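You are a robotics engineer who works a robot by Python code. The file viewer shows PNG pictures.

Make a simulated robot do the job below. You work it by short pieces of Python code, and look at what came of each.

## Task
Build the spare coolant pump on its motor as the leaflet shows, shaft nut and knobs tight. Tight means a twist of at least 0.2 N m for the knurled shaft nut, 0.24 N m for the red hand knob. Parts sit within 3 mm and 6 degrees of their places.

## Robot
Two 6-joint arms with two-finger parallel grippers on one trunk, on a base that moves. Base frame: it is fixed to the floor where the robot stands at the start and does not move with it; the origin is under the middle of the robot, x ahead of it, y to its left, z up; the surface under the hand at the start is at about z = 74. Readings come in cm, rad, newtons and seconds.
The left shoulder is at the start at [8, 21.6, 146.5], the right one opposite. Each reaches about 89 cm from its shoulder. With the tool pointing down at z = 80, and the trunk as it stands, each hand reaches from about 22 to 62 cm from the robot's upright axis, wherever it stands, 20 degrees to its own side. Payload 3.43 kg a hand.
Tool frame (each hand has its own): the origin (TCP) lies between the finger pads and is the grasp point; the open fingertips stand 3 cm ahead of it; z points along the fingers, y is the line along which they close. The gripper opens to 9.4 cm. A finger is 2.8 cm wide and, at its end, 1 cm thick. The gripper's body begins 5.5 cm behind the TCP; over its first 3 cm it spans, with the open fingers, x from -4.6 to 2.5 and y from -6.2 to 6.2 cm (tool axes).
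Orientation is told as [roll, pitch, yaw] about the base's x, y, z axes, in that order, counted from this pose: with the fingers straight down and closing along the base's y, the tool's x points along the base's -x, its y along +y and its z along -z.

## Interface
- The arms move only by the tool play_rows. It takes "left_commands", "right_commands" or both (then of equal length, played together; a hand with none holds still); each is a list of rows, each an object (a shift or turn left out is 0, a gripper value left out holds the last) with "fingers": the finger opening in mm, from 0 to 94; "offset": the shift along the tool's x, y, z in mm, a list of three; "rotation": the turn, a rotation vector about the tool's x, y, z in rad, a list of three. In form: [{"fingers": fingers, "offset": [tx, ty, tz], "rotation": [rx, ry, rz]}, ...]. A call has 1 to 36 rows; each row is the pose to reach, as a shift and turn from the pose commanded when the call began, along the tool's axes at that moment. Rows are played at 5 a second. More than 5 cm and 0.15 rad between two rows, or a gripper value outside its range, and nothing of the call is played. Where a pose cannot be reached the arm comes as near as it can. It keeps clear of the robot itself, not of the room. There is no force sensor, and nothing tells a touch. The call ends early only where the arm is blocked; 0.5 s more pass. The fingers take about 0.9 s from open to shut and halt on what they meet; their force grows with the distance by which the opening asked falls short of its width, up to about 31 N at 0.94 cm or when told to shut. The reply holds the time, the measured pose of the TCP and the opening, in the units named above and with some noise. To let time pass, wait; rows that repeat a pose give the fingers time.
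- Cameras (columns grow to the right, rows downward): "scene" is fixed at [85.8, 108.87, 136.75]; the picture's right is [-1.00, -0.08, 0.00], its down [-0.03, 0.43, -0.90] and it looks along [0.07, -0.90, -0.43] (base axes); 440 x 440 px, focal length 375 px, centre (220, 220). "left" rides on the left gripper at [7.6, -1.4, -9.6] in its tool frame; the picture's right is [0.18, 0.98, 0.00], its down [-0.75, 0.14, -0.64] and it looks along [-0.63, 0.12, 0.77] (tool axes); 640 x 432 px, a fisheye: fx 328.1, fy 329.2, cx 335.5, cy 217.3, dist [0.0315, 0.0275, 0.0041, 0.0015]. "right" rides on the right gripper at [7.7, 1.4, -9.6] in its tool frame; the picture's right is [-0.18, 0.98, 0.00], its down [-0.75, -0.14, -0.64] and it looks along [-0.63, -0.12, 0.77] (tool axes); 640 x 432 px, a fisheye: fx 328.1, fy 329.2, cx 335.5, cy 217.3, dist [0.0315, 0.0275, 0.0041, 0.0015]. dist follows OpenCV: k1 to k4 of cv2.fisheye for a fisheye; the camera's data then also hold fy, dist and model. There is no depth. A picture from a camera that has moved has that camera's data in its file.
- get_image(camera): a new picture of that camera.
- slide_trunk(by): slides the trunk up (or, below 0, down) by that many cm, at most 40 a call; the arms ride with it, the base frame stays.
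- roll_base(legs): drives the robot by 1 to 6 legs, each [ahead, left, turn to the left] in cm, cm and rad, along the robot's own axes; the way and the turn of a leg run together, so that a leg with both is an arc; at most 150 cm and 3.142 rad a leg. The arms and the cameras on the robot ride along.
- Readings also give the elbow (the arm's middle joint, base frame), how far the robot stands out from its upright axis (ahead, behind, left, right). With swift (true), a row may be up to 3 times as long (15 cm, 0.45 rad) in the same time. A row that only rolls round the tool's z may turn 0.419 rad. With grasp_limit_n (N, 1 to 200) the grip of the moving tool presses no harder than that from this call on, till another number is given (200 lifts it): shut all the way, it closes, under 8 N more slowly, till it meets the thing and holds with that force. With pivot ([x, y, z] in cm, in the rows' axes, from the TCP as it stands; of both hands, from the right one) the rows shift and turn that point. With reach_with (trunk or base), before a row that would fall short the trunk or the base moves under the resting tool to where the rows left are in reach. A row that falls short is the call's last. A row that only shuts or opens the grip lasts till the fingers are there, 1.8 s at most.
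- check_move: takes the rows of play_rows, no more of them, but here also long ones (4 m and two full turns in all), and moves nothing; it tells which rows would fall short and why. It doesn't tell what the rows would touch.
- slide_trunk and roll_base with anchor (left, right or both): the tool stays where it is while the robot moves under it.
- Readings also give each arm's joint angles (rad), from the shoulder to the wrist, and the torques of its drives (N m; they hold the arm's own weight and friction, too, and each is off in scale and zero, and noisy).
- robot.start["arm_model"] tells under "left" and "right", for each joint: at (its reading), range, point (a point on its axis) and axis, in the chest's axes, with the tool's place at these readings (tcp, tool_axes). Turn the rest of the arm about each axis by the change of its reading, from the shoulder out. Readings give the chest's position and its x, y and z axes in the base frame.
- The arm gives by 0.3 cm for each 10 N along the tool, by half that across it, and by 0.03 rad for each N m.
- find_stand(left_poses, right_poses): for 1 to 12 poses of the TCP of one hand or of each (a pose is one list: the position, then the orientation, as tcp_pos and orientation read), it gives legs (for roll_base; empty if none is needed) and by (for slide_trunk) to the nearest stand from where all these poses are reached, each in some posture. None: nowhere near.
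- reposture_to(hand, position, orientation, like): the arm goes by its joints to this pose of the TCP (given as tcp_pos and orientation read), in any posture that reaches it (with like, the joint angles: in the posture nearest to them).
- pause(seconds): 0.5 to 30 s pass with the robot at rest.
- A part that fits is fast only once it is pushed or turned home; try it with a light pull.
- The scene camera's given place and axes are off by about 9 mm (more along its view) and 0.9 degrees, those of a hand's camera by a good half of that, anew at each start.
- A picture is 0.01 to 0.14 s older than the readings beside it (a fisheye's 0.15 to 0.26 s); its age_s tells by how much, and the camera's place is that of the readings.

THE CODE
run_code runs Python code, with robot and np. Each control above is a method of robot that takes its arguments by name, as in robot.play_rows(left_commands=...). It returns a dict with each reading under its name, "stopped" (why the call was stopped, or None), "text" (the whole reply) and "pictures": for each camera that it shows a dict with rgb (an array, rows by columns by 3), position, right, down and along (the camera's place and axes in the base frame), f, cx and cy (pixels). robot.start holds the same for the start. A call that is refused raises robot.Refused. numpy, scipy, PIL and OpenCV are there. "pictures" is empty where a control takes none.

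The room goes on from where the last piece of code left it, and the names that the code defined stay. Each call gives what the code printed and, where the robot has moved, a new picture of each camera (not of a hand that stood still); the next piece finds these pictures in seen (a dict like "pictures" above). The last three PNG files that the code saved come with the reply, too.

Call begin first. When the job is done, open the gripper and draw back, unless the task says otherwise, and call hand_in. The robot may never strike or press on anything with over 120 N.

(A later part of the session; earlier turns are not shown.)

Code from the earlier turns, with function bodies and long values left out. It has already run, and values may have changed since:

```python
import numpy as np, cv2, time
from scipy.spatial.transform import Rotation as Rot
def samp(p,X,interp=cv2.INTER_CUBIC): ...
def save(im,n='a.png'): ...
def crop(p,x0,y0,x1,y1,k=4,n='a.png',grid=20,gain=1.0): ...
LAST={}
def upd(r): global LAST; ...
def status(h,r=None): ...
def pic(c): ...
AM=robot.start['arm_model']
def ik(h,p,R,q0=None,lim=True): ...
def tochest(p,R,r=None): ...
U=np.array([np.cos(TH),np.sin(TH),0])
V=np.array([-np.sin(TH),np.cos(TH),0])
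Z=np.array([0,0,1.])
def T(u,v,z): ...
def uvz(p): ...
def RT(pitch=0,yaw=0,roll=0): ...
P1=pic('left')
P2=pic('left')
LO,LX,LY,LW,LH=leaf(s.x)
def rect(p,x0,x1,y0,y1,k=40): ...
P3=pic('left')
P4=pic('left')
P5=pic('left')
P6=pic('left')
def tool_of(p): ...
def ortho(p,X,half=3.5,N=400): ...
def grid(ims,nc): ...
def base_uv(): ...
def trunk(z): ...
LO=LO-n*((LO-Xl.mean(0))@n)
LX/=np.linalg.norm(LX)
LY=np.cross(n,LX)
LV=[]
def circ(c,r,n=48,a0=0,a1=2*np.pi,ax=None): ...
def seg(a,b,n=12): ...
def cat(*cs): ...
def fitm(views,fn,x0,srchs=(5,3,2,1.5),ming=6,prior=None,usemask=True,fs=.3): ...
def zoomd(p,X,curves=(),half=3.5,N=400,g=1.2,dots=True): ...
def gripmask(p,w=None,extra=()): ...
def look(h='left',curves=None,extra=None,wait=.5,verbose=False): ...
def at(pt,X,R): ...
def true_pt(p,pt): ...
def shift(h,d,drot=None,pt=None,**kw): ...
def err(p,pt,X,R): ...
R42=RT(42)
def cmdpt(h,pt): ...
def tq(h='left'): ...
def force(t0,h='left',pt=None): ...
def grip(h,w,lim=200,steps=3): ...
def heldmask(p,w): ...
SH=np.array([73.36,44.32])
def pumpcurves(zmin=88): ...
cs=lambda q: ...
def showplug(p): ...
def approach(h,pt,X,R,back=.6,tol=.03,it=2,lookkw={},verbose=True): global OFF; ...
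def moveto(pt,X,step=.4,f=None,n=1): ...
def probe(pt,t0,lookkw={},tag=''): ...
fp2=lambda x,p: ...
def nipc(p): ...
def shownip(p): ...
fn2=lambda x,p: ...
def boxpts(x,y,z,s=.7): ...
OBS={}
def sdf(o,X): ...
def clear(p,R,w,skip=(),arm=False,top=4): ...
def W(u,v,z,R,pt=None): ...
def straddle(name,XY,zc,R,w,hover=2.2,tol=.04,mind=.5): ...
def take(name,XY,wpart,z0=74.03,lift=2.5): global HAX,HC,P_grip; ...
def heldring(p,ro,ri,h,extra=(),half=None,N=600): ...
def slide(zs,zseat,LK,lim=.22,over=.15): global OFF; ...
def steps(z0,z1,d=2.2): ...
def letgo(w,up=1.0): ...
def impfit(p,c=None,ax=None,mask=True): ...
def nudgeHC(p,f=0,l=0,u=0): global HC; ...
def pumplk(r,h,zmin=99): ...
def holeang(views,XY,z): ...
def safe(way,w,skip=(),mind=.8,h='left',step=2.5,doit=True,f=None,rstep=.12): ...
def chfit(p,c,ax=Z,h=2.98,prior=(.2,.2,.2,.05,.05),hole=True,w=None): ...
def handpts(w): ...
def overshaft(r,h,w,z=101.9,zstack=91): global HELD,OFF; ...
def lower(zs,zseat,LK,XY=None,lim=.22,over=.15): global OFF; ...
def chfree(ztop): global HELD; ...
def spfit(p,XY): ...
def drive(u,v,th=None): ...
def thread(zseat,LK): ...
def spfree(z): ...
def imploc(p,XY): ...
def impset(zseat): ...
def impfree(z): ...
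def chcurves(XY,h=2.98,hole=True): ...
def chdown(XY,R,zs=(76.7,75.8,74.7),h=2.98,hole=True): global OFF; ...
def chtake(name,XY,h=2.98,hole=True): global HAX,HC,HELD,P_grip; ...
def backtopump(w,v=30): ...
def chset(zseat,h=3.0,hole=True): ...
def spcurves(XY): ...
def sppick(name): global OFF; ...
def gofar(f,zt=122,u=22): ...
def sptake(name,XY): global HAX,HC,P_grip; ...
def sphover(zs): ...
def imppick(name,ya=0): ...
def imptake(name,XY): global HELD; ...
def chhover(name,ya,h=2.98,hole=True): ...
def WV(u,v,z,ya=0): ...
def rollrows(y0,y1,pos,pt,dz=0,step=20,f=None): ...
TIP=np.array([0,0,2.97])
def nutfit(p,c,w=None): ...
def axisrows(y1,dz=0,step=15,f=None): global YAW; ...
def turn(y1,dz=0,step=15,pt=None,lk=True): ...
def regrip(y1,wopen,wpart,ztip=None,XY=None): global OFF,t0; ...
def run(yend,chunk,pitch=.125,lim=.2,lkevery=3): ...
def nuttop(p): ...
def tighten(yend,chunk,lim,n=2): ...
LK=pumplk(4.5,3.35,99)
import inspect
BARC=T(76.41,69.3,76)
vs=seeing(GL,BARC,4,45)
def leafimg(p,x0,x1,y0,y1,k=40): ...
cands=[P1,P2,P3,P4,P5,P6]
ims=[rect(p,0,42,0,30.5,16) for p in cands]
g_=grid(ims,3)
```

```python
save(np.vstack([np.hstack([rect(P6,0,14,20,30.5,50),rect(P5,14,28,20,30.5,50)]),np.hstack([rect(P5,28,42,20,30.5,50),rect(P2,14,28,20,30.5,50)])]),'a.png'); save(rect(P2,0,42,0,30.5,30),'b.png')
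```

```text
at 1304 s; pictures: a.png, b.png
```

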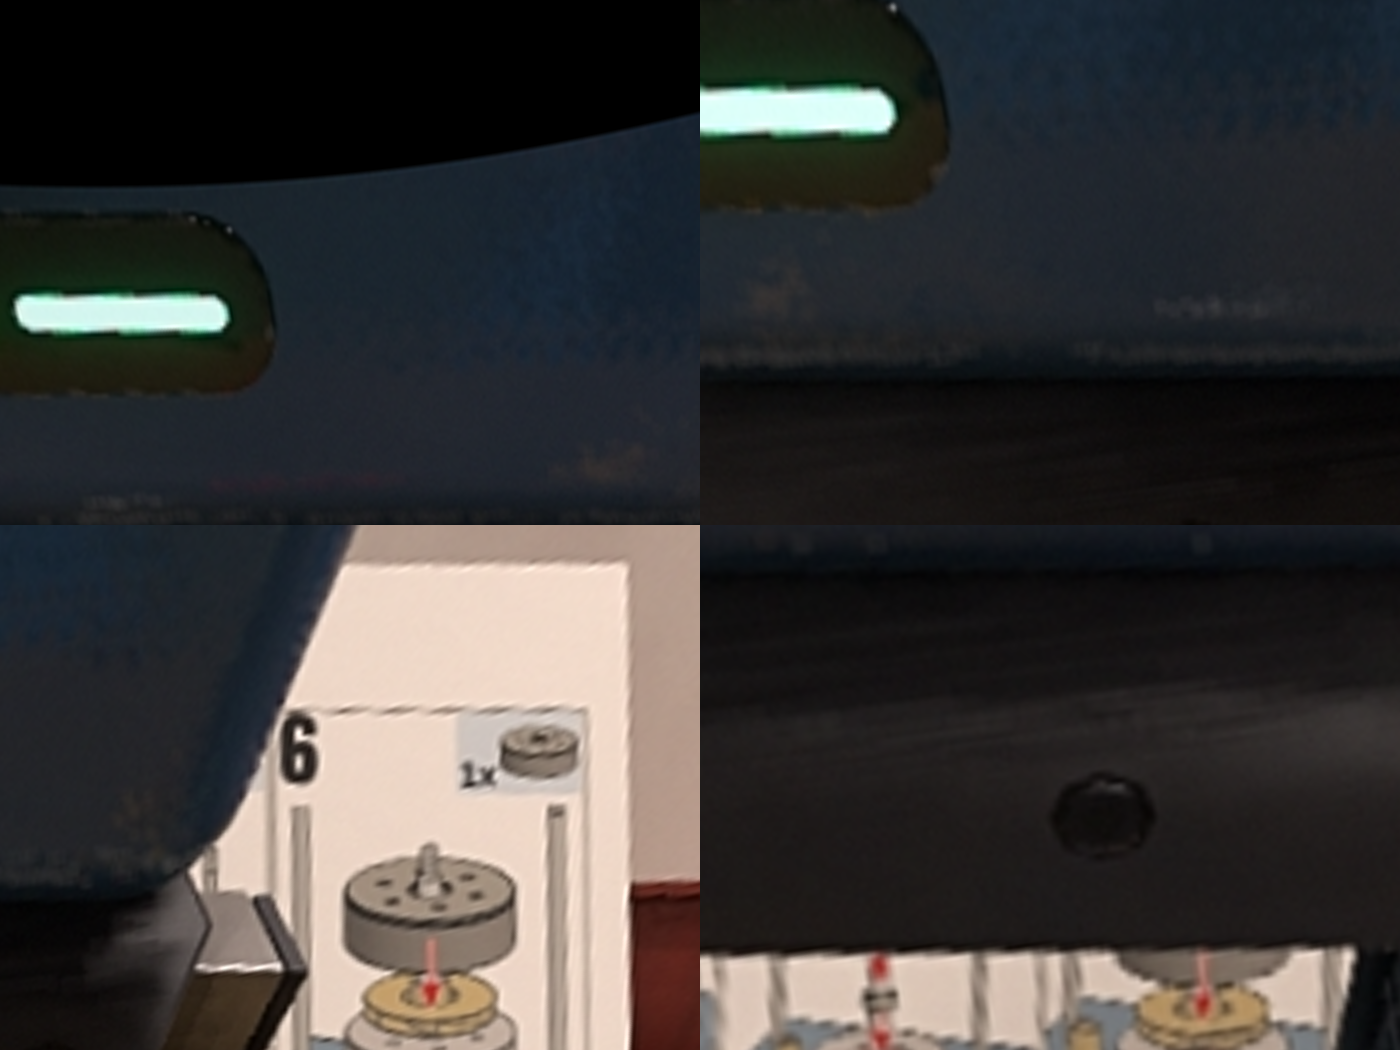

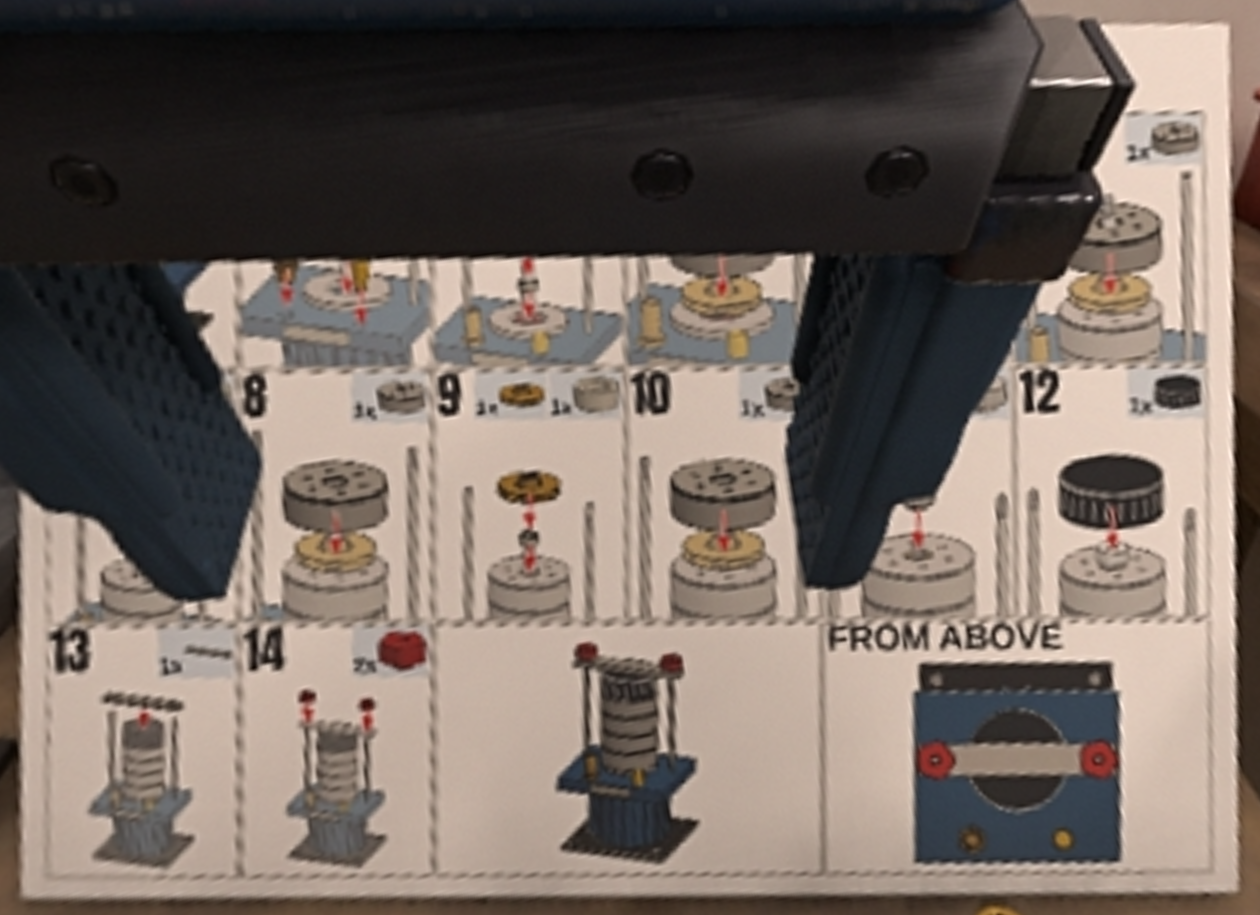

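```python
def ikat(base,chest,way,q0=None):
    cp=np.array(LAST['chest position']); c,_=base_uv(); d=T(base[0],base[1],chest)-T(c[0],c[1],cp[2])
    q=np.array(LAST['left_joint angles'] if q0 is None else q0); out=[]
    for p,R in way:
        q,e=ik('left',*tochest(p-d,R),q); out.append((q.round(2),round(e,2)))
    return out
for base,ch in [((13,44),138.2),((14,46),138.2),((15,46),138.2),((13,44),135),((14,46),135)]:
    print(base,ch)
    for o in ikat(base,ch,[WV(76.41,69.3,90,0),WV(76.41,69.3,90,-90),WV(76.41,69.3,75,-90)]): print('   ',o)
print(np.array(AM['left']['range']))
print({k:v for k,v in LAST.items() if k not in('text','pictures')})
```

```text
(13, 44) 138.2
    (array([ 0.07,  0.61,  0.  ,  1.17,  0.  , -1.78, -0.07]), np.float64(0.0))
    (array([ 0.07,  0.61,  0.  ,  1.17,  0.  , -1.78, -1.64]), np.float64(0.0))
    (array([ 0.07,  0.8 ,  0.  ,  0.33,  0.  , -1.12, -1.64]), np.float64(0.0))
(14, 46) 138.2
    (array([ 0.03,  0.57,  0.  ,  1.23,  0.  , -1.8 , -0.03]), np.float64(0.0))
    (array([ 0.03,  0.57,  0.  ,  1.23,  0.  , -1.8 , -1.6 ]), np.float64(0.0))
    (array([ 0.03,  0.68,  0.  ,  0.56,  0.  , -1.24, -1.6 ]), np.float64(0.0))
(15, 46) 138.2
    (array([ 0.03,  0.54,  0.  ,  1.29,  0.  , -1.83, -0.03]), np.float64(0.0))
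    (array([ 0.03,  0.54,  0.  ,  1.29,  0.  , -1.83, -1.6 ]), np.float64(0.0))
    (array([ 0.03,  0.61,  0.  ,  0.68,  0.  , -1.29, -1.6 ]), np.float64(0.0))
(13, 44) 135
    (array([ 0.07,  0.62,  0.  ,  1.25,  0.  , -1.87, -0.07]), np.float64(0.0))
    (array([ 0.07,  0.62,  0.  ,  1.25,  0.  , -1.87, -1.64]), np.float64(0.0))
    (array([ 0.07,  0.66,  0.  ,  0.69,  0.  , -1.36, -1.64]), np.float64(0.0))
(14, 46) 135
    (array([ 0.03,  0.59,  0.  ,  1.31,  0.  , -1.89, -0.03]), np.float64(0.0))
    (array([ 0.03,  0.59,  0.  ,  1.31,  0.  , -1.89, -1.6 ]), np.float64(0.0))
    (array([ 0.03,  0.61,  0.  ,  0.8 ,  0.  , -1.4 , -1.6 ]), np.float64(0.0))
[[-1.867  1.867]
 [-1.152  2.164]
 [ 0.     0.   ]
 [ 0.035  2.566]
 [-2.862  2.862]
 [-2.007  2.007]
 [-3.002  3.002]]
{'stopped': None, 'time': 1304.5, 'left_tcp_pos': [77.74, 4.33, 110.12], 'left_orientation': [0.0, -0.738, -0.554], 'left_gripper_width': 9.38, 'left_joint angles': [-0.625, 0.244, 0.0, 2.176, -0.412, -1.77, 0.405], 'left_joint torques': [-0.34, 13.35, -0.49, 6.63, -0.38, 0.85, -0.06], 'left_elbow': [57.24, 33.6, 103.99], 'right_tcp_pos': [6.52, -19.43, 91.66], 'right_orientation': [0.001, -0.054, -2.269], 'right_gripper_width': 9.38, 'right_joint angles': [1.714, 0.024, 0.0, 1.983, 0.002, -1.953, 0.002], 'right_joint torques': [0.48, 9.95, 0.04, 7.66, -0.02, -0.01, 0.0], 'right_elbow': [26.8, 4.51, 102.26], 'trunk travel left (down, up)': [-71.4, 12.6], 'robot x, y, heading': [34.37, 30.87, -0.558], 'stands out': [54.1, 39.7, 33.4, 61.7], 'chest position': [34.17, 30.6, 138.24], 'chest axes': [[0.8504, -0.5261, 0.0], [0.5261, 0.8504, 0.0001], [0.0, -0.0001, 1.0]]}
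at 1304 s; pictures: none, as the robot has not moved
```

```python
HELD=None
safe([W(63,56,107,R42),W(66,69.3,99,RT(np.radians(25))) if False else WV(72,69.3,92,0)],9.4,doit=False)
print(np.round(R42,3),np.round(RT(42),3),np.round(WV(0,0,0,-90)[1],3))
```

```text
clearance (5.9, 'rodL', 'tip', 18) of 35 ik 0.0 min|j6| 1.77 every row is in reach
[[-0.632  0.525  0.569]
 [ 0.39   0.851 -0.351]
 [-0.669  0.    -0.743]] [[-0.632  0.525  0.569]
 [ 0.39   0.851 -0.351]
 [-0.669  0.    -0.743]] [[ 0.525  0.851  0.   ]
 [ 0.851 -0.525  0.   ]
 [ 0.     0.    -1.   ]]
at 1304 s; pictures: scene
```

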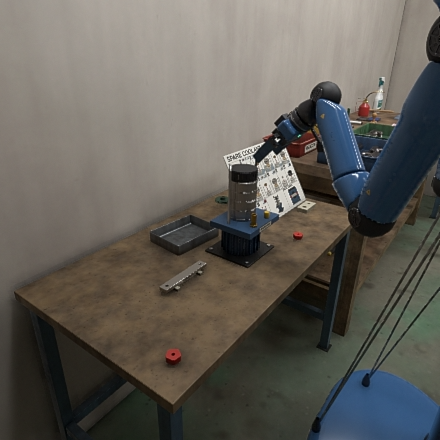

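```python
safe([W(63,56,107,R42),WV(72,69.3,92,0)],9.4)
trunk(135.5)
status('left')
BV=[]
safe([WV(76.41,69.3,84,0)],9.4,f=55); BV.append(look(verbose=True))
safe([WV(76.41,69.3,84,-45)],5.5); BV.append(look(verbose=True))
safe([WV(76.41,69.3,82,-90)],5.5); BV.append(look(verbose=True))
status('left')
save(grid([zoomd(p,BARC,[circ(T(76.428,76.507,76),.45,16),circ(T(76.39,62.096,76),.45,16)],10.5,620,1.3) for p in BV],3),'a.png')
```

```text
clearance (5.9, 'rodL', 'tip', 18) of 35 ik 0.0 min|j6| 1.77 every row is in reach
base (array([ 12.925,  44.02 , 135.57 ]), np.float64(-0.5540200200477227))
left t=1309.3 pos [97.79 21.36 92.18] rpy [-0.004  0.001 -0.553] w 9.38 err [0. 0. 0.] [0. 0. 0.] j [ 0.079  0.485  0.     1.442  0.003 -1.929 -0.077]
  clearance (8.0, 'bar', 'tip', 6) of 7 ik 0.0 min|j6| 1.67 every row is in reach
loc (108, 0, 0) d [-0.045 -0.008  0.033] [ 0.419  0.36  -0.485] sd [0.011 0.021 0.012] res 0.07637933468157598
  clearance (8.0, 'bar', 'tip', 0) of 8 ik 0.0 min|j6| 1.67 every row is in reach
loc (153, 0, 0) d [ 0.131 -0.012  0.048] [-0.316  1.571  0.777] sd [0.011 0.015 0.007] res 0.15425760789314324
  clearance (6.0, 'bar', 'tip', 7) of 8 ik 0.0 min|j6| 1.61 every row is in reach
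loc (97, 0, 0) d [0.138 0.051 0.102] [-0.037 -0.087  0.612] sd [0.016 0.015 0.011] res 0.2073055743345975
left t=1315.5 pos [101.45  18.78  85.02] rpy [-0.001  0.    -2.124] w 5.49 err [ 0.029 -0.057  0.05 ] [ 0.001  0.001 -0.   ] j [ 0.066  0.607  0.     1.009 -0.002 -1.616 -1.634]
at 1316 s; pictures: scene, right, left, a.png
```

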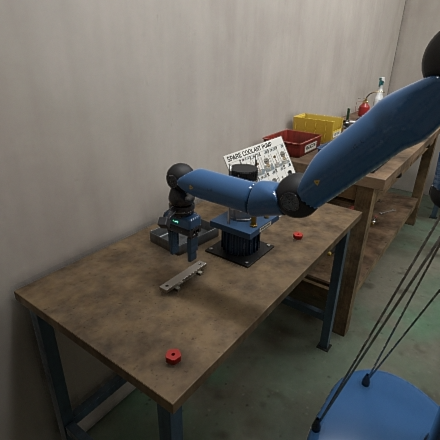

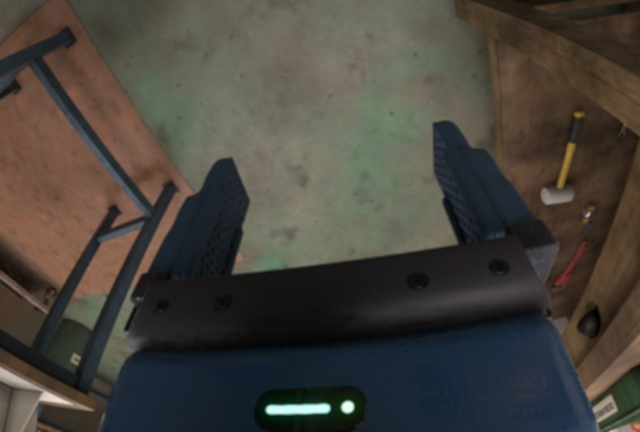

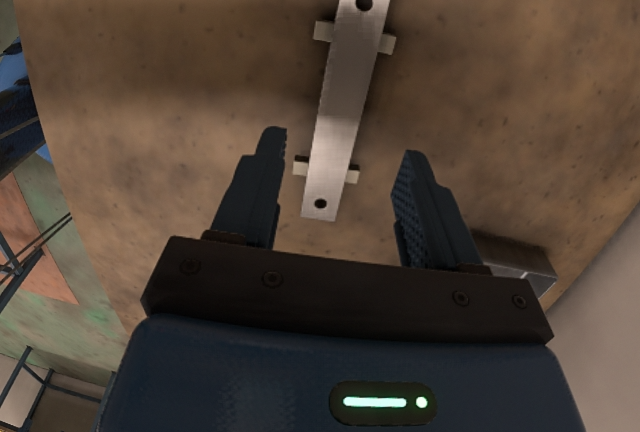

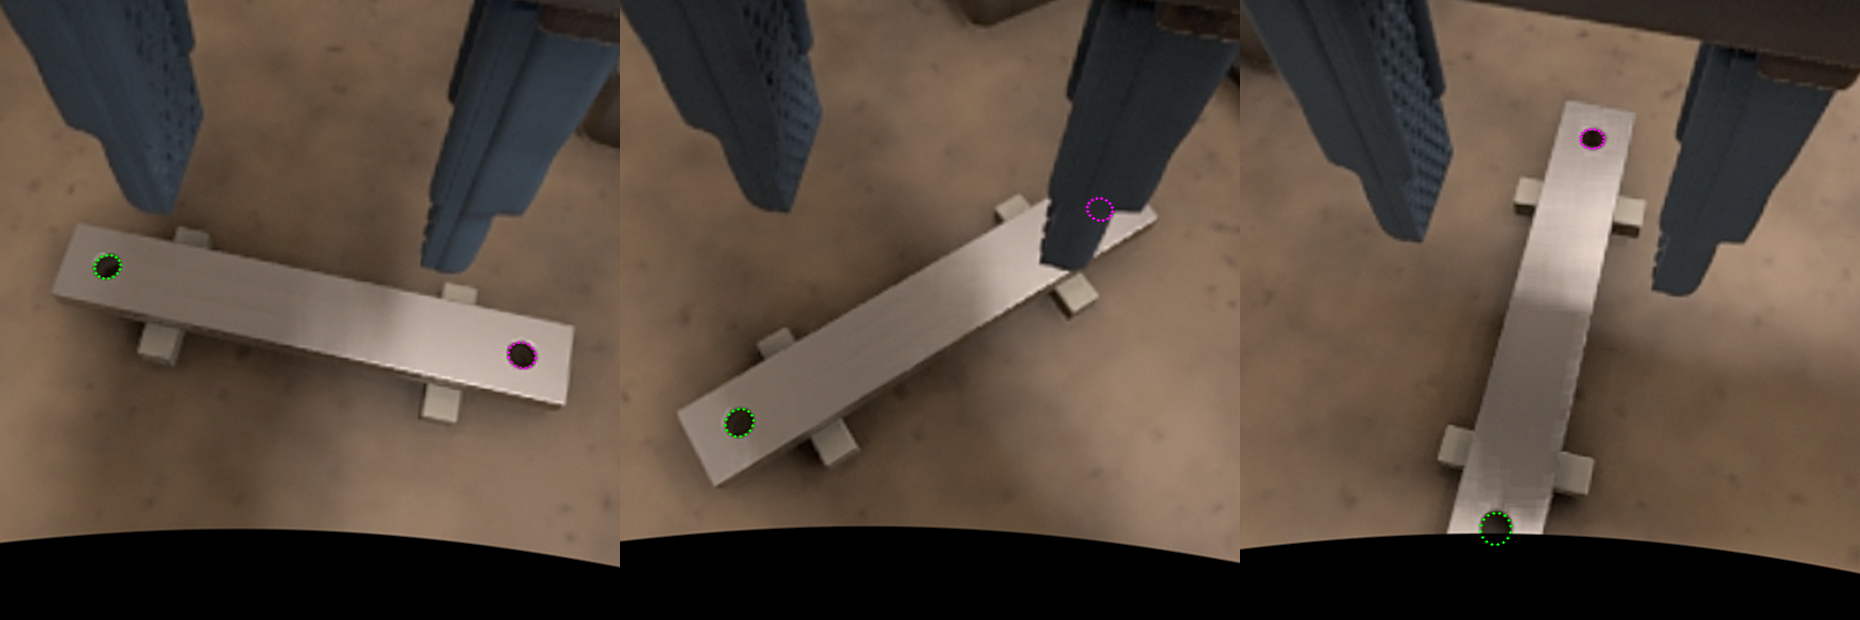

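```python
def barcurves(c,a,n,hw=1.4,hl=8.7,hs=7.2,hr=.45):
    """c: centre of top face, a: long axis, n: normal"""
    b=np.cross(n,a)
    return cat(circ(c+a*hs,hr,24,ax=n),circ(c-a*hs,hr,24,ax=n),
      seg(c+b*hw-a*(hl-.3),c+b*hw+a*(hl-.3),40),seg(c-b*hw-a*(hl-.3),c-b*hw+a*(hl-.3),40),
      seg(c+a*hl-b*1.1,c+a*hl+b*1.1,10),seg(c-a*hl-b*1.1,c-a*hl+b*1.1,10))
def fb(x,p): return barcurves(T(*x[:3]),V*np.cos(x[3])-U*np.sin(x[3]),Z,*x[4:8])
x,res,n=fitm(BV+vs[1:4],fb,[76.41,69.3,76,-.0026,1.35,8.7,7.2,.45]); print(x.round(4),res,n)
x,res,n=fitm(BV,fb,x,(2,1.5)); print(x.round(4),res,n); XB=x
save(grid([ortho(p,BARC,10,620) for p in BV[:1]]+[zoomd(BV[0],T(76.41,62.1,76),[fb(x,None)],2.5,620),zoomd(vs[5],T(76.41,62.1,75.5),[fb(x,None),fb(x-[0,0,1,0,0,0,0,0],None)],3,620)],3),'a.png')
```

```text
[76.413 69.299 75.984 -0.004  1.394  8.787  7.206  0.455] 0.17536816023720492 744
[76.396 69.308 76.055 -0.004  1.384  8.754  7.181  0.464] 0.14420774708241052 362
at 1316 s; pictures: a.png
```

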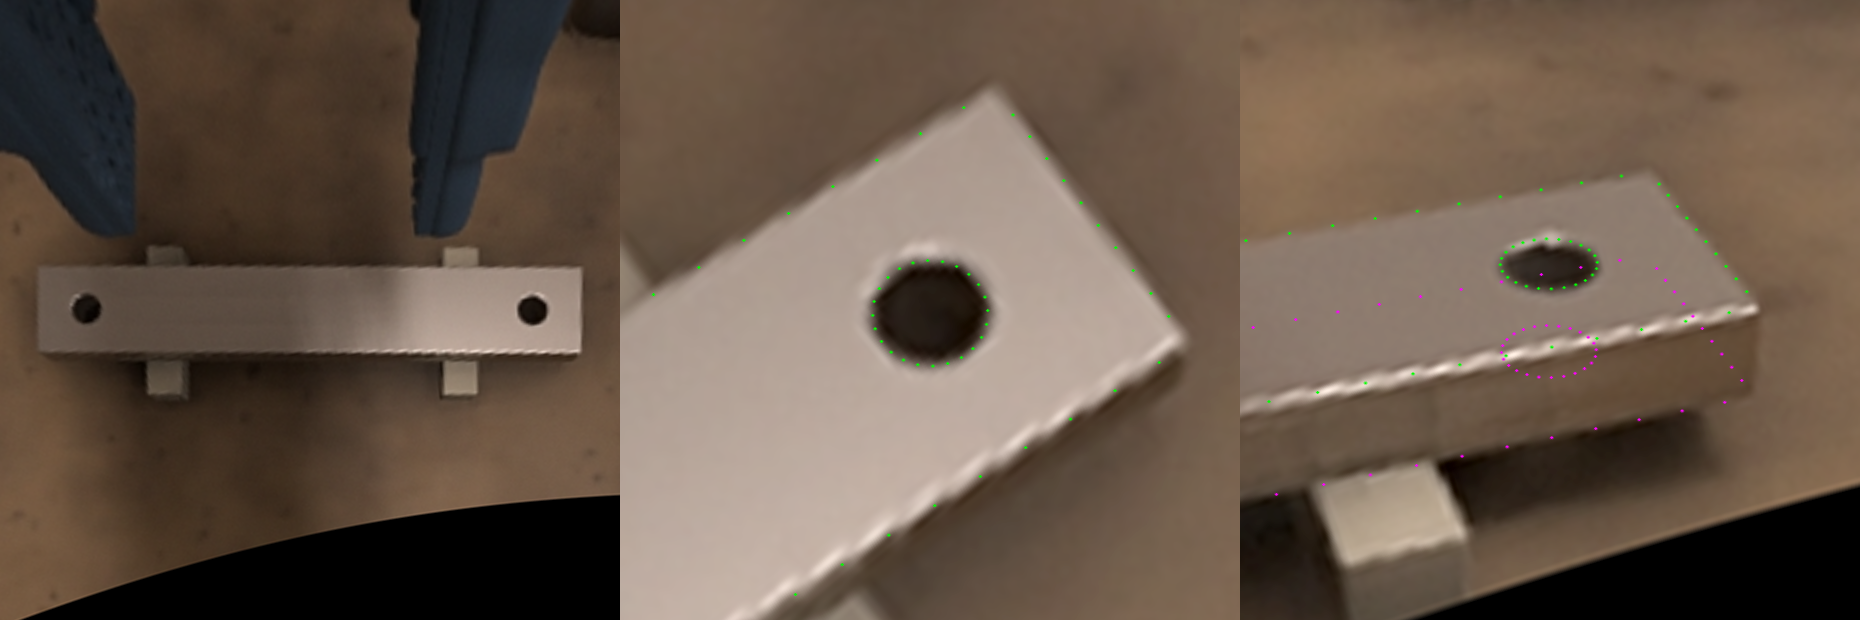

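```python
RB=RT(0,-90.2)
OBS.pop('bar'); OBS['blk1']=('box',(73.8,63.8,74),(79,65.2,75.03)); OBS['blk2']=('box',(73.8,73.4,74),(79,74.8,75.03))
BXY=(76.405,69.303)
safe([(at(TIP,T(*BXY,77.2),RB),RB)],5.5,step=1.5)
p=look(); e,w=err(p,TIP,T(*BXY,77.2),RB); print(uvz(e),uvz(w)*1000,p['npts'])
shift('left',e-Z*1.4,step=.6); p=look(); e,w=err(p,TIP,T(*BXY,75.8),RB); print(uvz(e),uvz(w)*1000,p['npts'])
shift('left',e-Z*.65,step=.3)
p=approach('left',TIP,T(*BXY,75.15),RB,tol=.03,it=3)
save(grid([zoomd(p,BARC,[fb(XB,None)],9,800,1.3)],1),'a.png')
```

```text
clearance (3.4, 'blk2', 'tip', 4) of 5 ik 0.0 min|j6| 1.43 every row is in reach
[-0.015 -0.083 -0.06 ] [-2.935 -2.116  3.1  ] (63, 0, 0)
[ 0.007 -0.021  0.019] [-3.122 -1.227  2.562] (54, 0, 0)
  appr [ 0.011 -0.003 -0.021] [-3.958 -2.03   2.548] (49, 0, 0)
at 1320 s; pictures: scene, left, a.png
```

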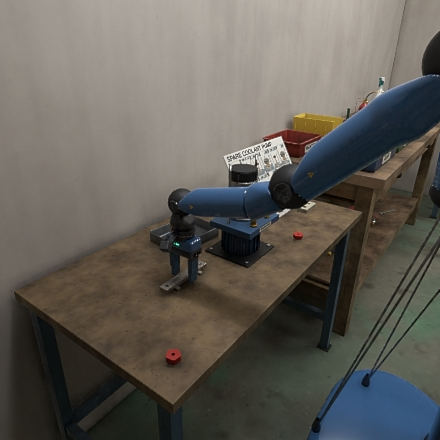

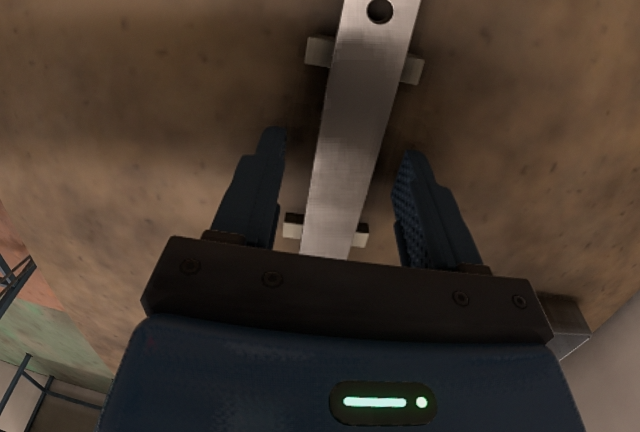

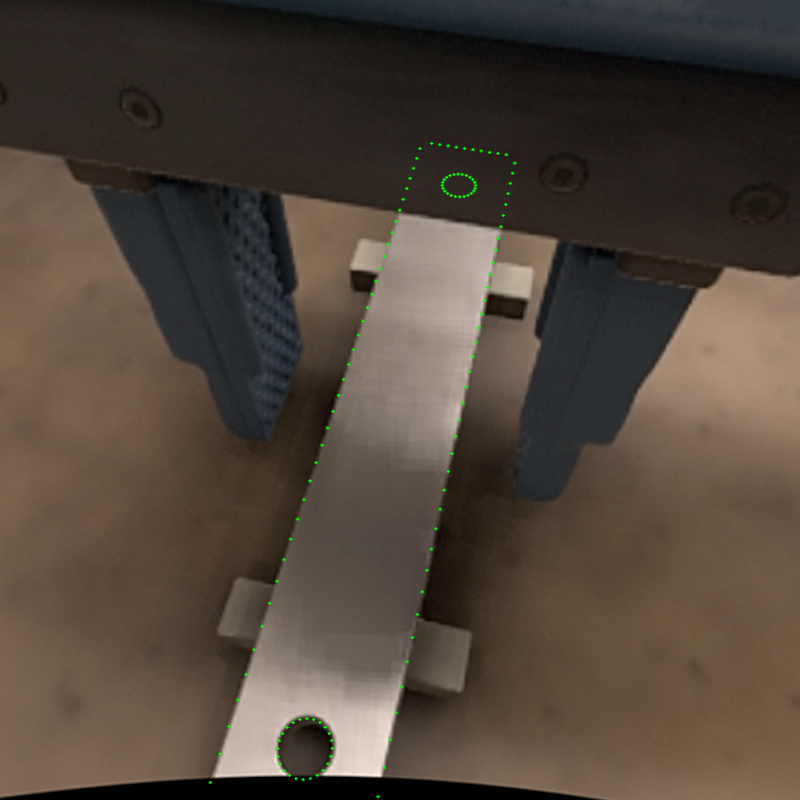

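```python
t0=tq(); grip('left',28)
p=look(verbose=True); Pb0=p; tp,tR=tool_of(p); print('F',force(t0,pt=TIP))
def fb2(x,p): return barcurves(T(x[0],x[1],76.03),V*np.cos(x[2])-U*np.sin(x[2]),Z,x[3],8.78,7.2,.46)
p['mask']=heldmask(p,LAST['left_gripper_width'])
x,res,n=fitm([p],fb2,[*BXY,-.004,1.39],(3,2,1.5)); print(x.round(4),res,n)
HC=tR.T@(T(x[0],x[1],75.03)-tp); HAX=tR.T@Z; HLA=tR.T@(V*np.cos(x[2])-U*np.sin(x[2])); print('HC',HC,HAX.round(4),HLA.round(4))
BARPTS=boxpts((-9,9),(-1.5,1.5),(2.0,3.2),1.0)
def barfit(p,x0=(0,0,0,0,0),prior=(.2,.2,.05,.02,.01)):
    tp,tR=tool_of(p); q=dict(p); q['mask']=heldmask(p,LAST['left_gripper_width'])
    def fn(x,_):
        Rr=Rot.from_rotvec([0,x[4],x[3]]).as_matrix()
        return barcurves(tp+tR@(HC+HAX*1.0+np.array(x[:3])),tR@Rr@HLA,tR@Rr@HAX,1.39,8.78,7.2,.46)
    x,res,n=fitm([q],fn,x0,(3,2,1.5),prior=prior); print('  barfit',x.round(4),round(res,2),n); return x,fn(x,None)
shift('left',Z*3,step=.5)
p=look(extra=BARPTS,verbose=True); x,cv=barfit(p); print('F',force(t0,pt=TIP))
save(zoomd(p,true_pt(p,HC),[cv],9,800,1.3),'a.png')
```

```text
width 2.77
loc (49, 0, 0) d [-0.005 -0.019  0.023] [-0.637 -0.601  0.247] sd [0.017 0.013 0.014] res 0.2124518257010095
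F [-0.941  0.143  1.511]
[76.384 69.237 -0.005  1.39 ] 0.36131556626404543 53
HC [-0.072 -0.016  3.102] [ 0.004 -0.003 -1.   ] [1.    0.001 0.004]
loc (66, 0, 0) d [ 0.095 -0.013 -0.018] [ 0.663 -0.154  1.031] sd [0.016 0.013 0.012] res 0.2279540200280934
  barfit [ 0.008 -0.036 -0.12   0.004 -0.005] 0.28 53
F [-0.343 -0.179 -3.397]
at 1326 s; pictures: scene, left, a.png
```

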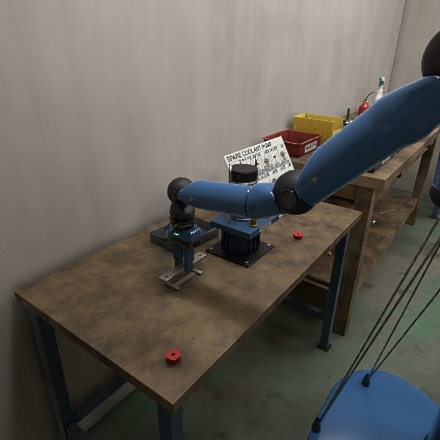

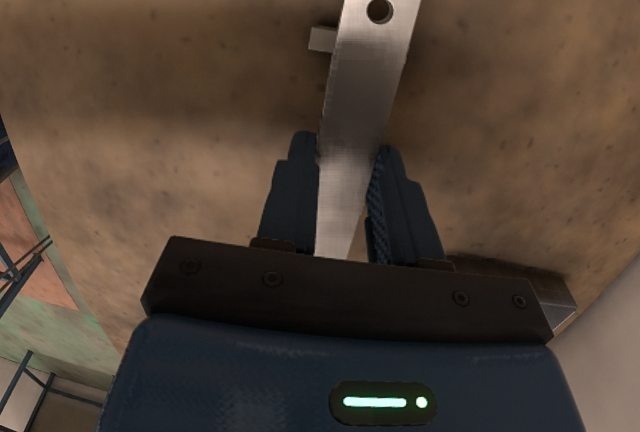

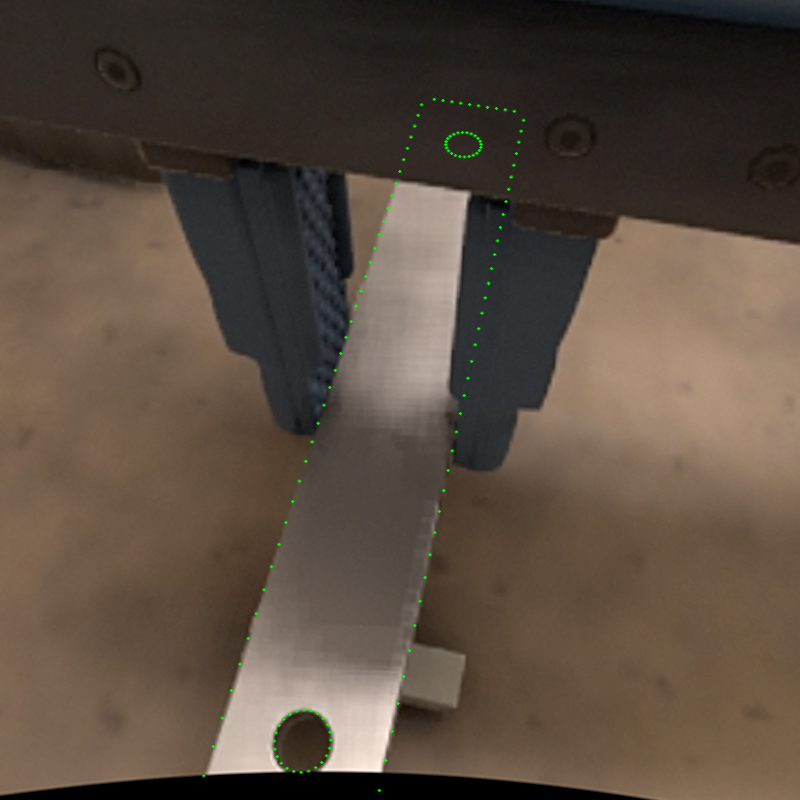

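```python
HELD=(9,1.0)
RB=RT(0,-90)
safe([(at(HC,T(76.4,69.3,93.3),RB),RB)],2.8,step=2)
trunk(150.3)
print(uvz(cmdpt('left',HC)))
assert uvz(cmdpt('left',HC))[2]>107.7
safe([(at(HC,T(73.36,62,108),RB),RB),(at(HC,T(73.36,44.32,108),RB),RB)],2.8,step=1.5)
status('left')
LK=dict(curves=pumpcurves(99),extra=BARPTS)
p=look(verbose=True,**LK); x,cv=barfit(p); Ph=p
e,w=err(p,HC,T(73.36,44.32,108),RB); print(uvz(e),uvz(w)*1000)
RODL=np.array([73.35,51.53]); RODR=np.array([73.37,37.11])
save(zoomd(p,true_pt(p,HC),[cv,circ(T(*RODL,105.5),.4,16),circ(T(*SH,102.75),4.5,80),pumpcurves(99)(p)],10,900,1.3),'a.png')
```

```text
clearance (3.4, 'tray', 'held', 0) of 16 ik 0.0 min|j6| 1.51 every row is in reach
base (array([ 12.988,  44.071, 150.18 ]), np.float64(-0.5540200200477227))
[ 76.431  69.236 108.208]
  clearance (2.4, 'rodL', 'held', 11) of 26 ik 0.11 min|j6| 1.92 every row is in reach
Traceback (most recent call last):
  File "code136", line 7, in <module>
    safe([(at(HC,T(73.36,62,108),RB),RB),(at(HC,T(73.36,44.32,108),RB),RB)],2.8,step=1.5)
    ~~~~^^^^^^^^^^^^^^^^^^^^^^^^^^^^^^^^^^^^^^^^^^^^^^^^^^^^^^^^^^^^^^^^^^^^^^^^^^^^^^^^^
AssertionError: unsafe
at 1331 s; pictures: scene, right, left
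```

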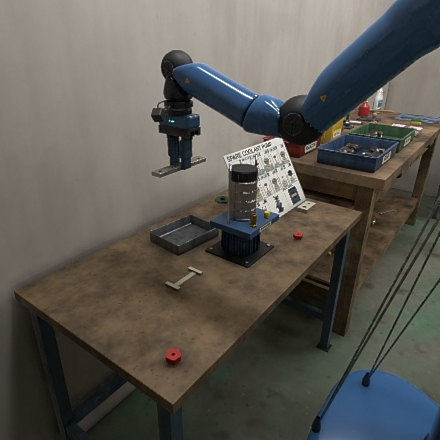

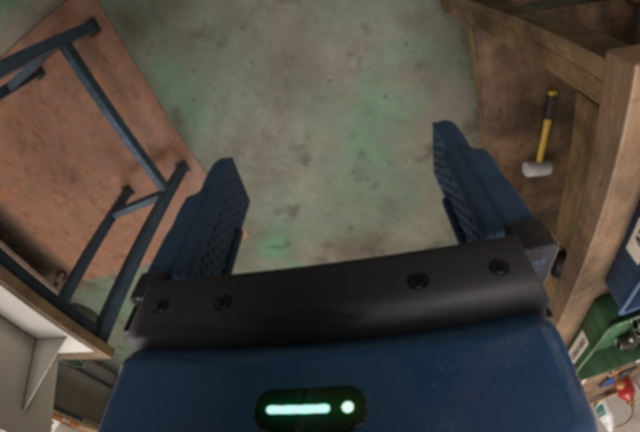

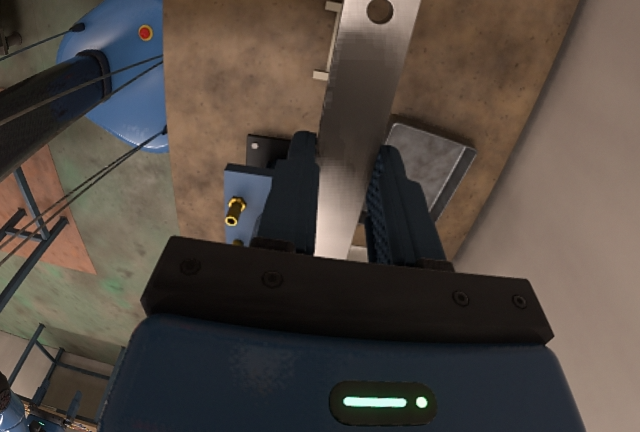

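```python
safe([(at(HC,T(76.4,54,108),RB),RB),(at(HC,T(73.36,44.32,108),RB),RB)],2.8,step=1.5)
status('left'); print(uvz(np.array(LAST['left_elbow'])))
LK=dict(curves=pumpcurves(99),extra=BARPTS)
p=look(verbose=True,**LK); x,cv=barfit(p); Ph=p
e,w=err(p,HC,T(73.36,44.32,108),RB); print(uvz(e),uvz(w)*1000)
RODL=np.array([73.35,51.53]); RODR=np.array([73.37,37.11])
save(zoomd(p,true_pt(p,HC),[cv,circ(T(*RODL,105.5),.4,16),circ(T(*SH,102.75),4.5,80),pumpcurves(99)(p)],10,900,1.3),'a.png')
```

```text
clearance (2.4, 'rodL', 'held', 14) of 27 ik 0.0 min|j6| 1.92 every row is in reach
left t=1335.0 pos [ 85.64  -0.73 111.14] rpy [-0.001  0.001 -2.126] w 2.77 err [-0.116  0.035  0.038] [ 0.001  0.    -0.002] j [-0.384  0.668  0.     1.257  0.    -1.925 -1.189]
[ 44.712  56.378 124.2  ]
loc (118, 0, 0) d [ 0.012  0.002 -0.045] [ 0.324 -0.783  0.049] sd [0.037 0.04  0.039] res 0.10908387174447398
  barfit [-0.004 -0.043 -0.199  0.01  -0.057] 0.19 54
[ 0.014 -0.144 -0.056] [-0.018  0.466  1.238]
at 1336 s; pictures: scene, left, a.png
```

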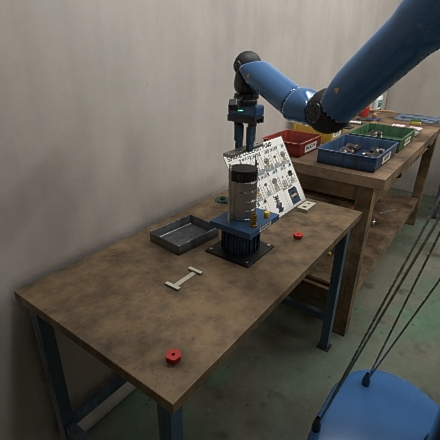

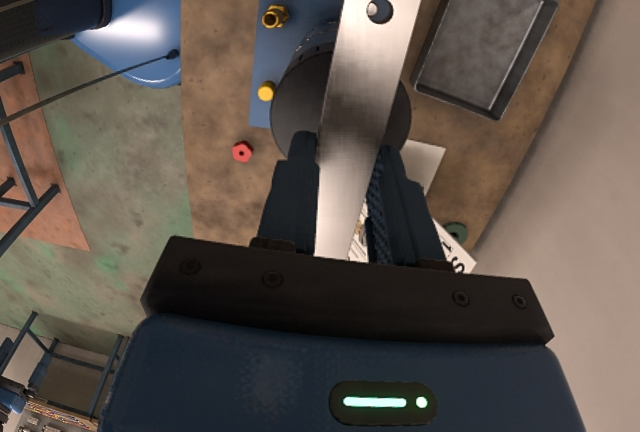

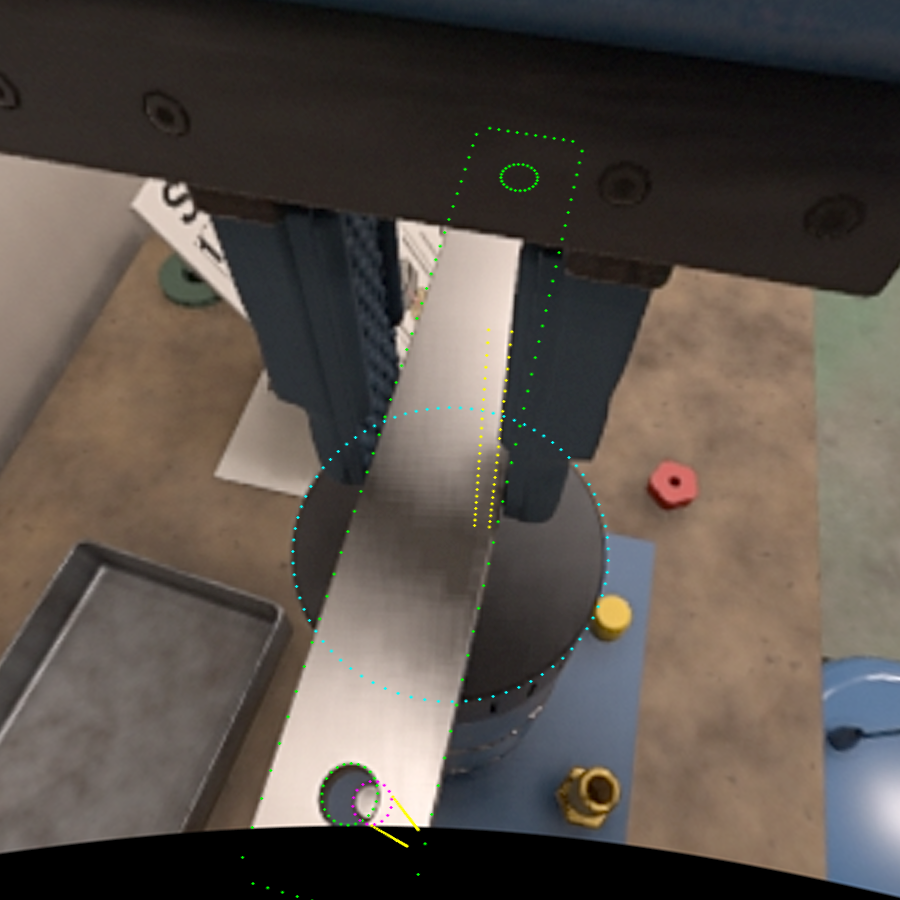

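```python
def rowedges(p,rows,x0,x1):
    g=cv2.GaussianBlur(p['rgb'].astype(np.float32),(0,0),.7); out=[]
    for r in rows:
        l=g[r-2:r+3,x0:x1].mean(0); d=np.linalg.norm(l[2:]-l[:-2],axis=1); i=d[1:-1].argmax()+1
        out.append(x0+1+i+.5*(d[i-1]-d[i+1])/(d[i-1]-2*d[i]+d[i+1]))
    return np.round(out,2)
def holefit2d(p):
    g=cv2.resize(p['rgb'][0:36,356:404],None,fx=12,fy=12,interpolation=cv2.INTER_CUBIC); return g
for q in (Pb0,Ph):
    print(rowedges(q,[4,12,20],334,350),rowedges(q,[4,12,20],410,426),rowedges(q,[245,250],345,357))
q=dict(Ph); tp,tR=tool_of(Ph); q['mask']=gripmask(Ph,extra=[tp+BARPTS@tR.T])
x,res,n=fitm([q],lambda x,p:circ(T(x[0],x[1],102.75),x[2],120),[*SH,4.5],(3,2,1.5)); print('cap',x,res,n)
save(np.vstack([np.hstack([holefit2d(Pb0),holefit2d(Ph)]),np.hstack([cv2.resize(a['rgb'][220:268,305:369],None,fx=9,fy=9,interpolation=cv2.INTER_CUBIC) for a in(Pb0,Ph)])]),'a.png')
```

```text
[343.11 341.31 339.88] [419.29 417.19 415.03] [349.22 348.58]
[343.08 341.24 339.91] [419.25 417.11 414.93] [350.95 349.14]
cap [73.398 44.354  4.488] 0.11144853445265553 51
at 1336 s; pictures: a.png
```

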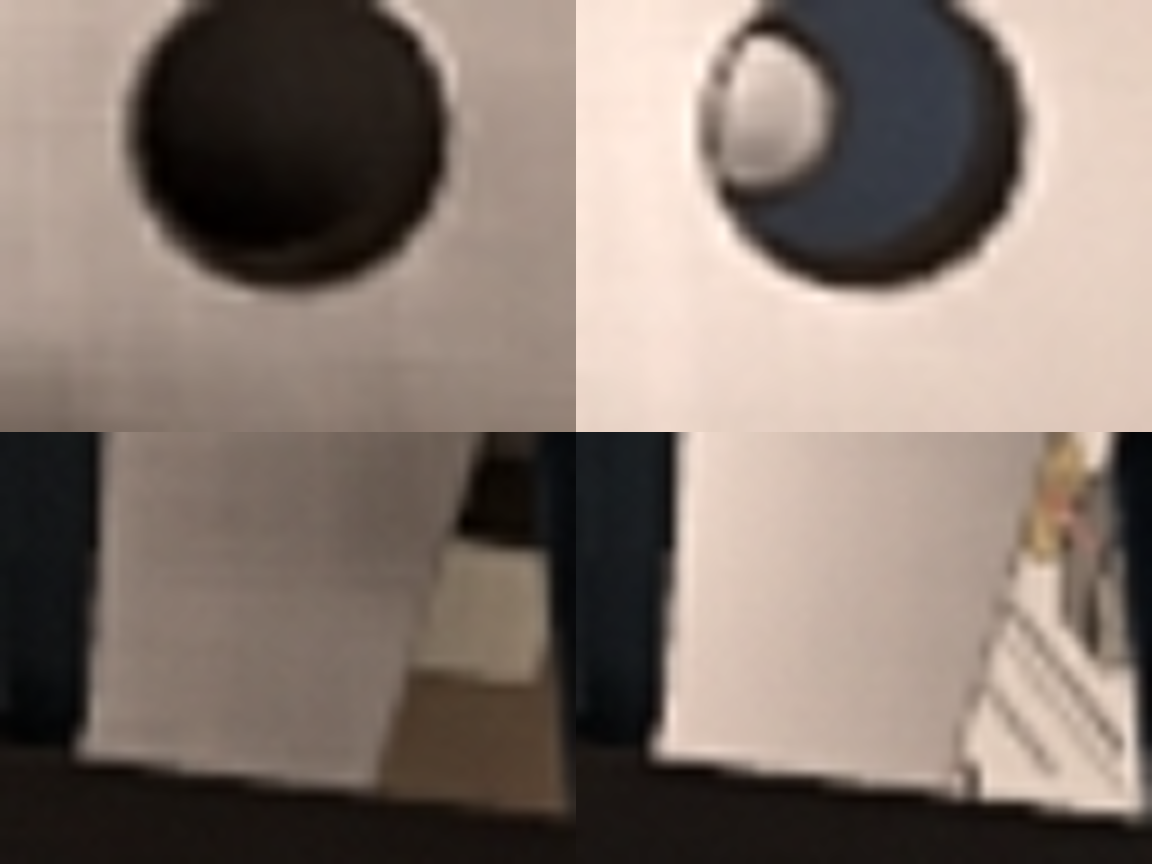

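```python
HC=np.array([-.03,-.01,3.10]); HAX=np.array([0.004,-0.003,-1.]); HLA=np.array([1,0.001,0.004])
LK=dict(curves=None,extra=BARPTS)
p=look(**LK); e,w=err(p,HC,T(73.36,44.32,108),RB); shift('left',e-Z*1.5,step=.5)
p=look(**LK); e,w=err(p,HC,T(73.36,44.32,106.5),RB); print(uvz(e)); shift('left',e-Z*.65,step=.3)
p=approach('left',HC,T(73.36,44.32,105.85),RB,lookkw=LK,tol=.03,it=2)
def holerod(p):
    c=true_pt(p,HC+HLA*7.2+HAX*1.0); zc=c[2]
    x,res,n=fitm([p],lambda x,q:circ(T(x[0],x[1],zc),x[2],60),[*uvz(c)[:2],.46],(2,1.5,1),usemask=False); print('hole',x.round(3),'model',uvz(c),round(res,2),n)
    return x,zc
x,zc=holerod(p)
save(zoomd(p,T(*RODL,106),[circ(T(x[0],x[1],zc),x[2],30),circ(T(*RODL,105.5),.3,20),circ(T(x[0],x[1],zc-1),x[2],30)],1.0,800,1.0),'a.png')
```

```text
[ 0.051  0.009 -0.043]
  appr [-0.068  0.031  0.034] [-0.584  0.018  1.189] (109, 0, 0)
  appr [ 0.104  0.056 -0.077] [-0.933  0.279  1.482] (109, 0, 0)
  appr [-0.011 -0.019  0.074] [0.222 0.012 0.897] (110, 0, 0)
hole [73.364 51.545  0.498] model [ 73.382  51.544 106.745] 0.07 42
at 1342 s; pictures: scene, left, a.png
```

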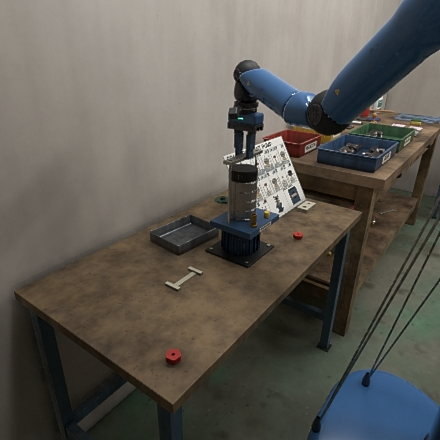

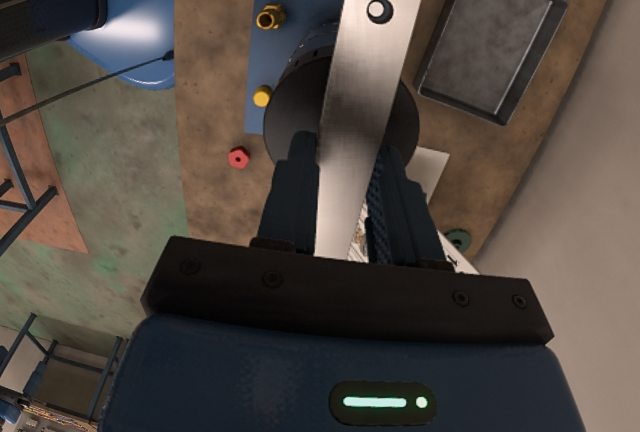

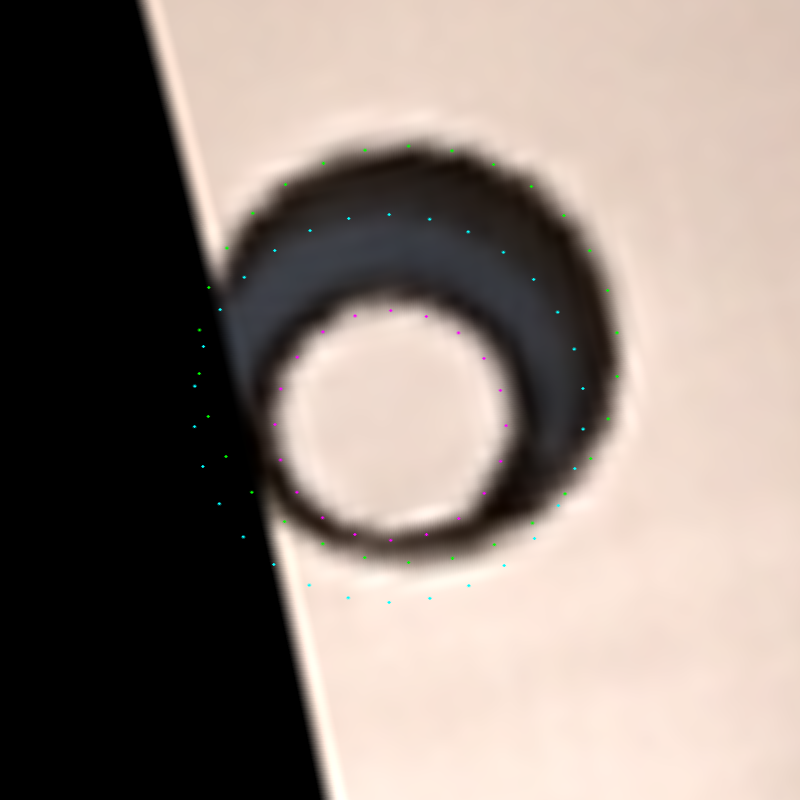

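```python
XY=(73.36,44.32); upd(robot.pause(seconds=.5)); t0=tq()
moveto(HC,T(*XY,105.25),step=.15); p,lag,F=probe(HC,t0,LK,'enter')
print(rowedges(p,[4,12,20],334,350),rowedges(p,[4,12,20],410,426))
if lag[2]<.15:
    moveto(HC,T(*XY,104.8),step=.15); p,lag,F=probe(HC,t0,LK,'enter2')
    print(rowedges(p,[4,12,20],334,350),rowedges(p,[4,12,20],410,426))
ps=pic('scene'); crop(ps,205,130,285,210,10,'a.png',grid=0,gain=1.2);
```

```text
enter true [ 73.391  44.316 105.199] lag [ 0.031 -0.004 -0.051] F [ 0.   0.1 -0.2] w 2.77 (109, 0, 0)
[342.96 341.17 339.89] [419.32 417.13 414.99]
enter2 true [ 73.382  44.341 104.92 ] lag [0.022 0.021 0.12 ] F [ 0.  -0.1 -0.2] w 2.77 (110, 0, 0)
[343.09 341.27 339.95] [419.29 417.11 414.99]
at 1346 s; pictures: scene, left, a.png
```

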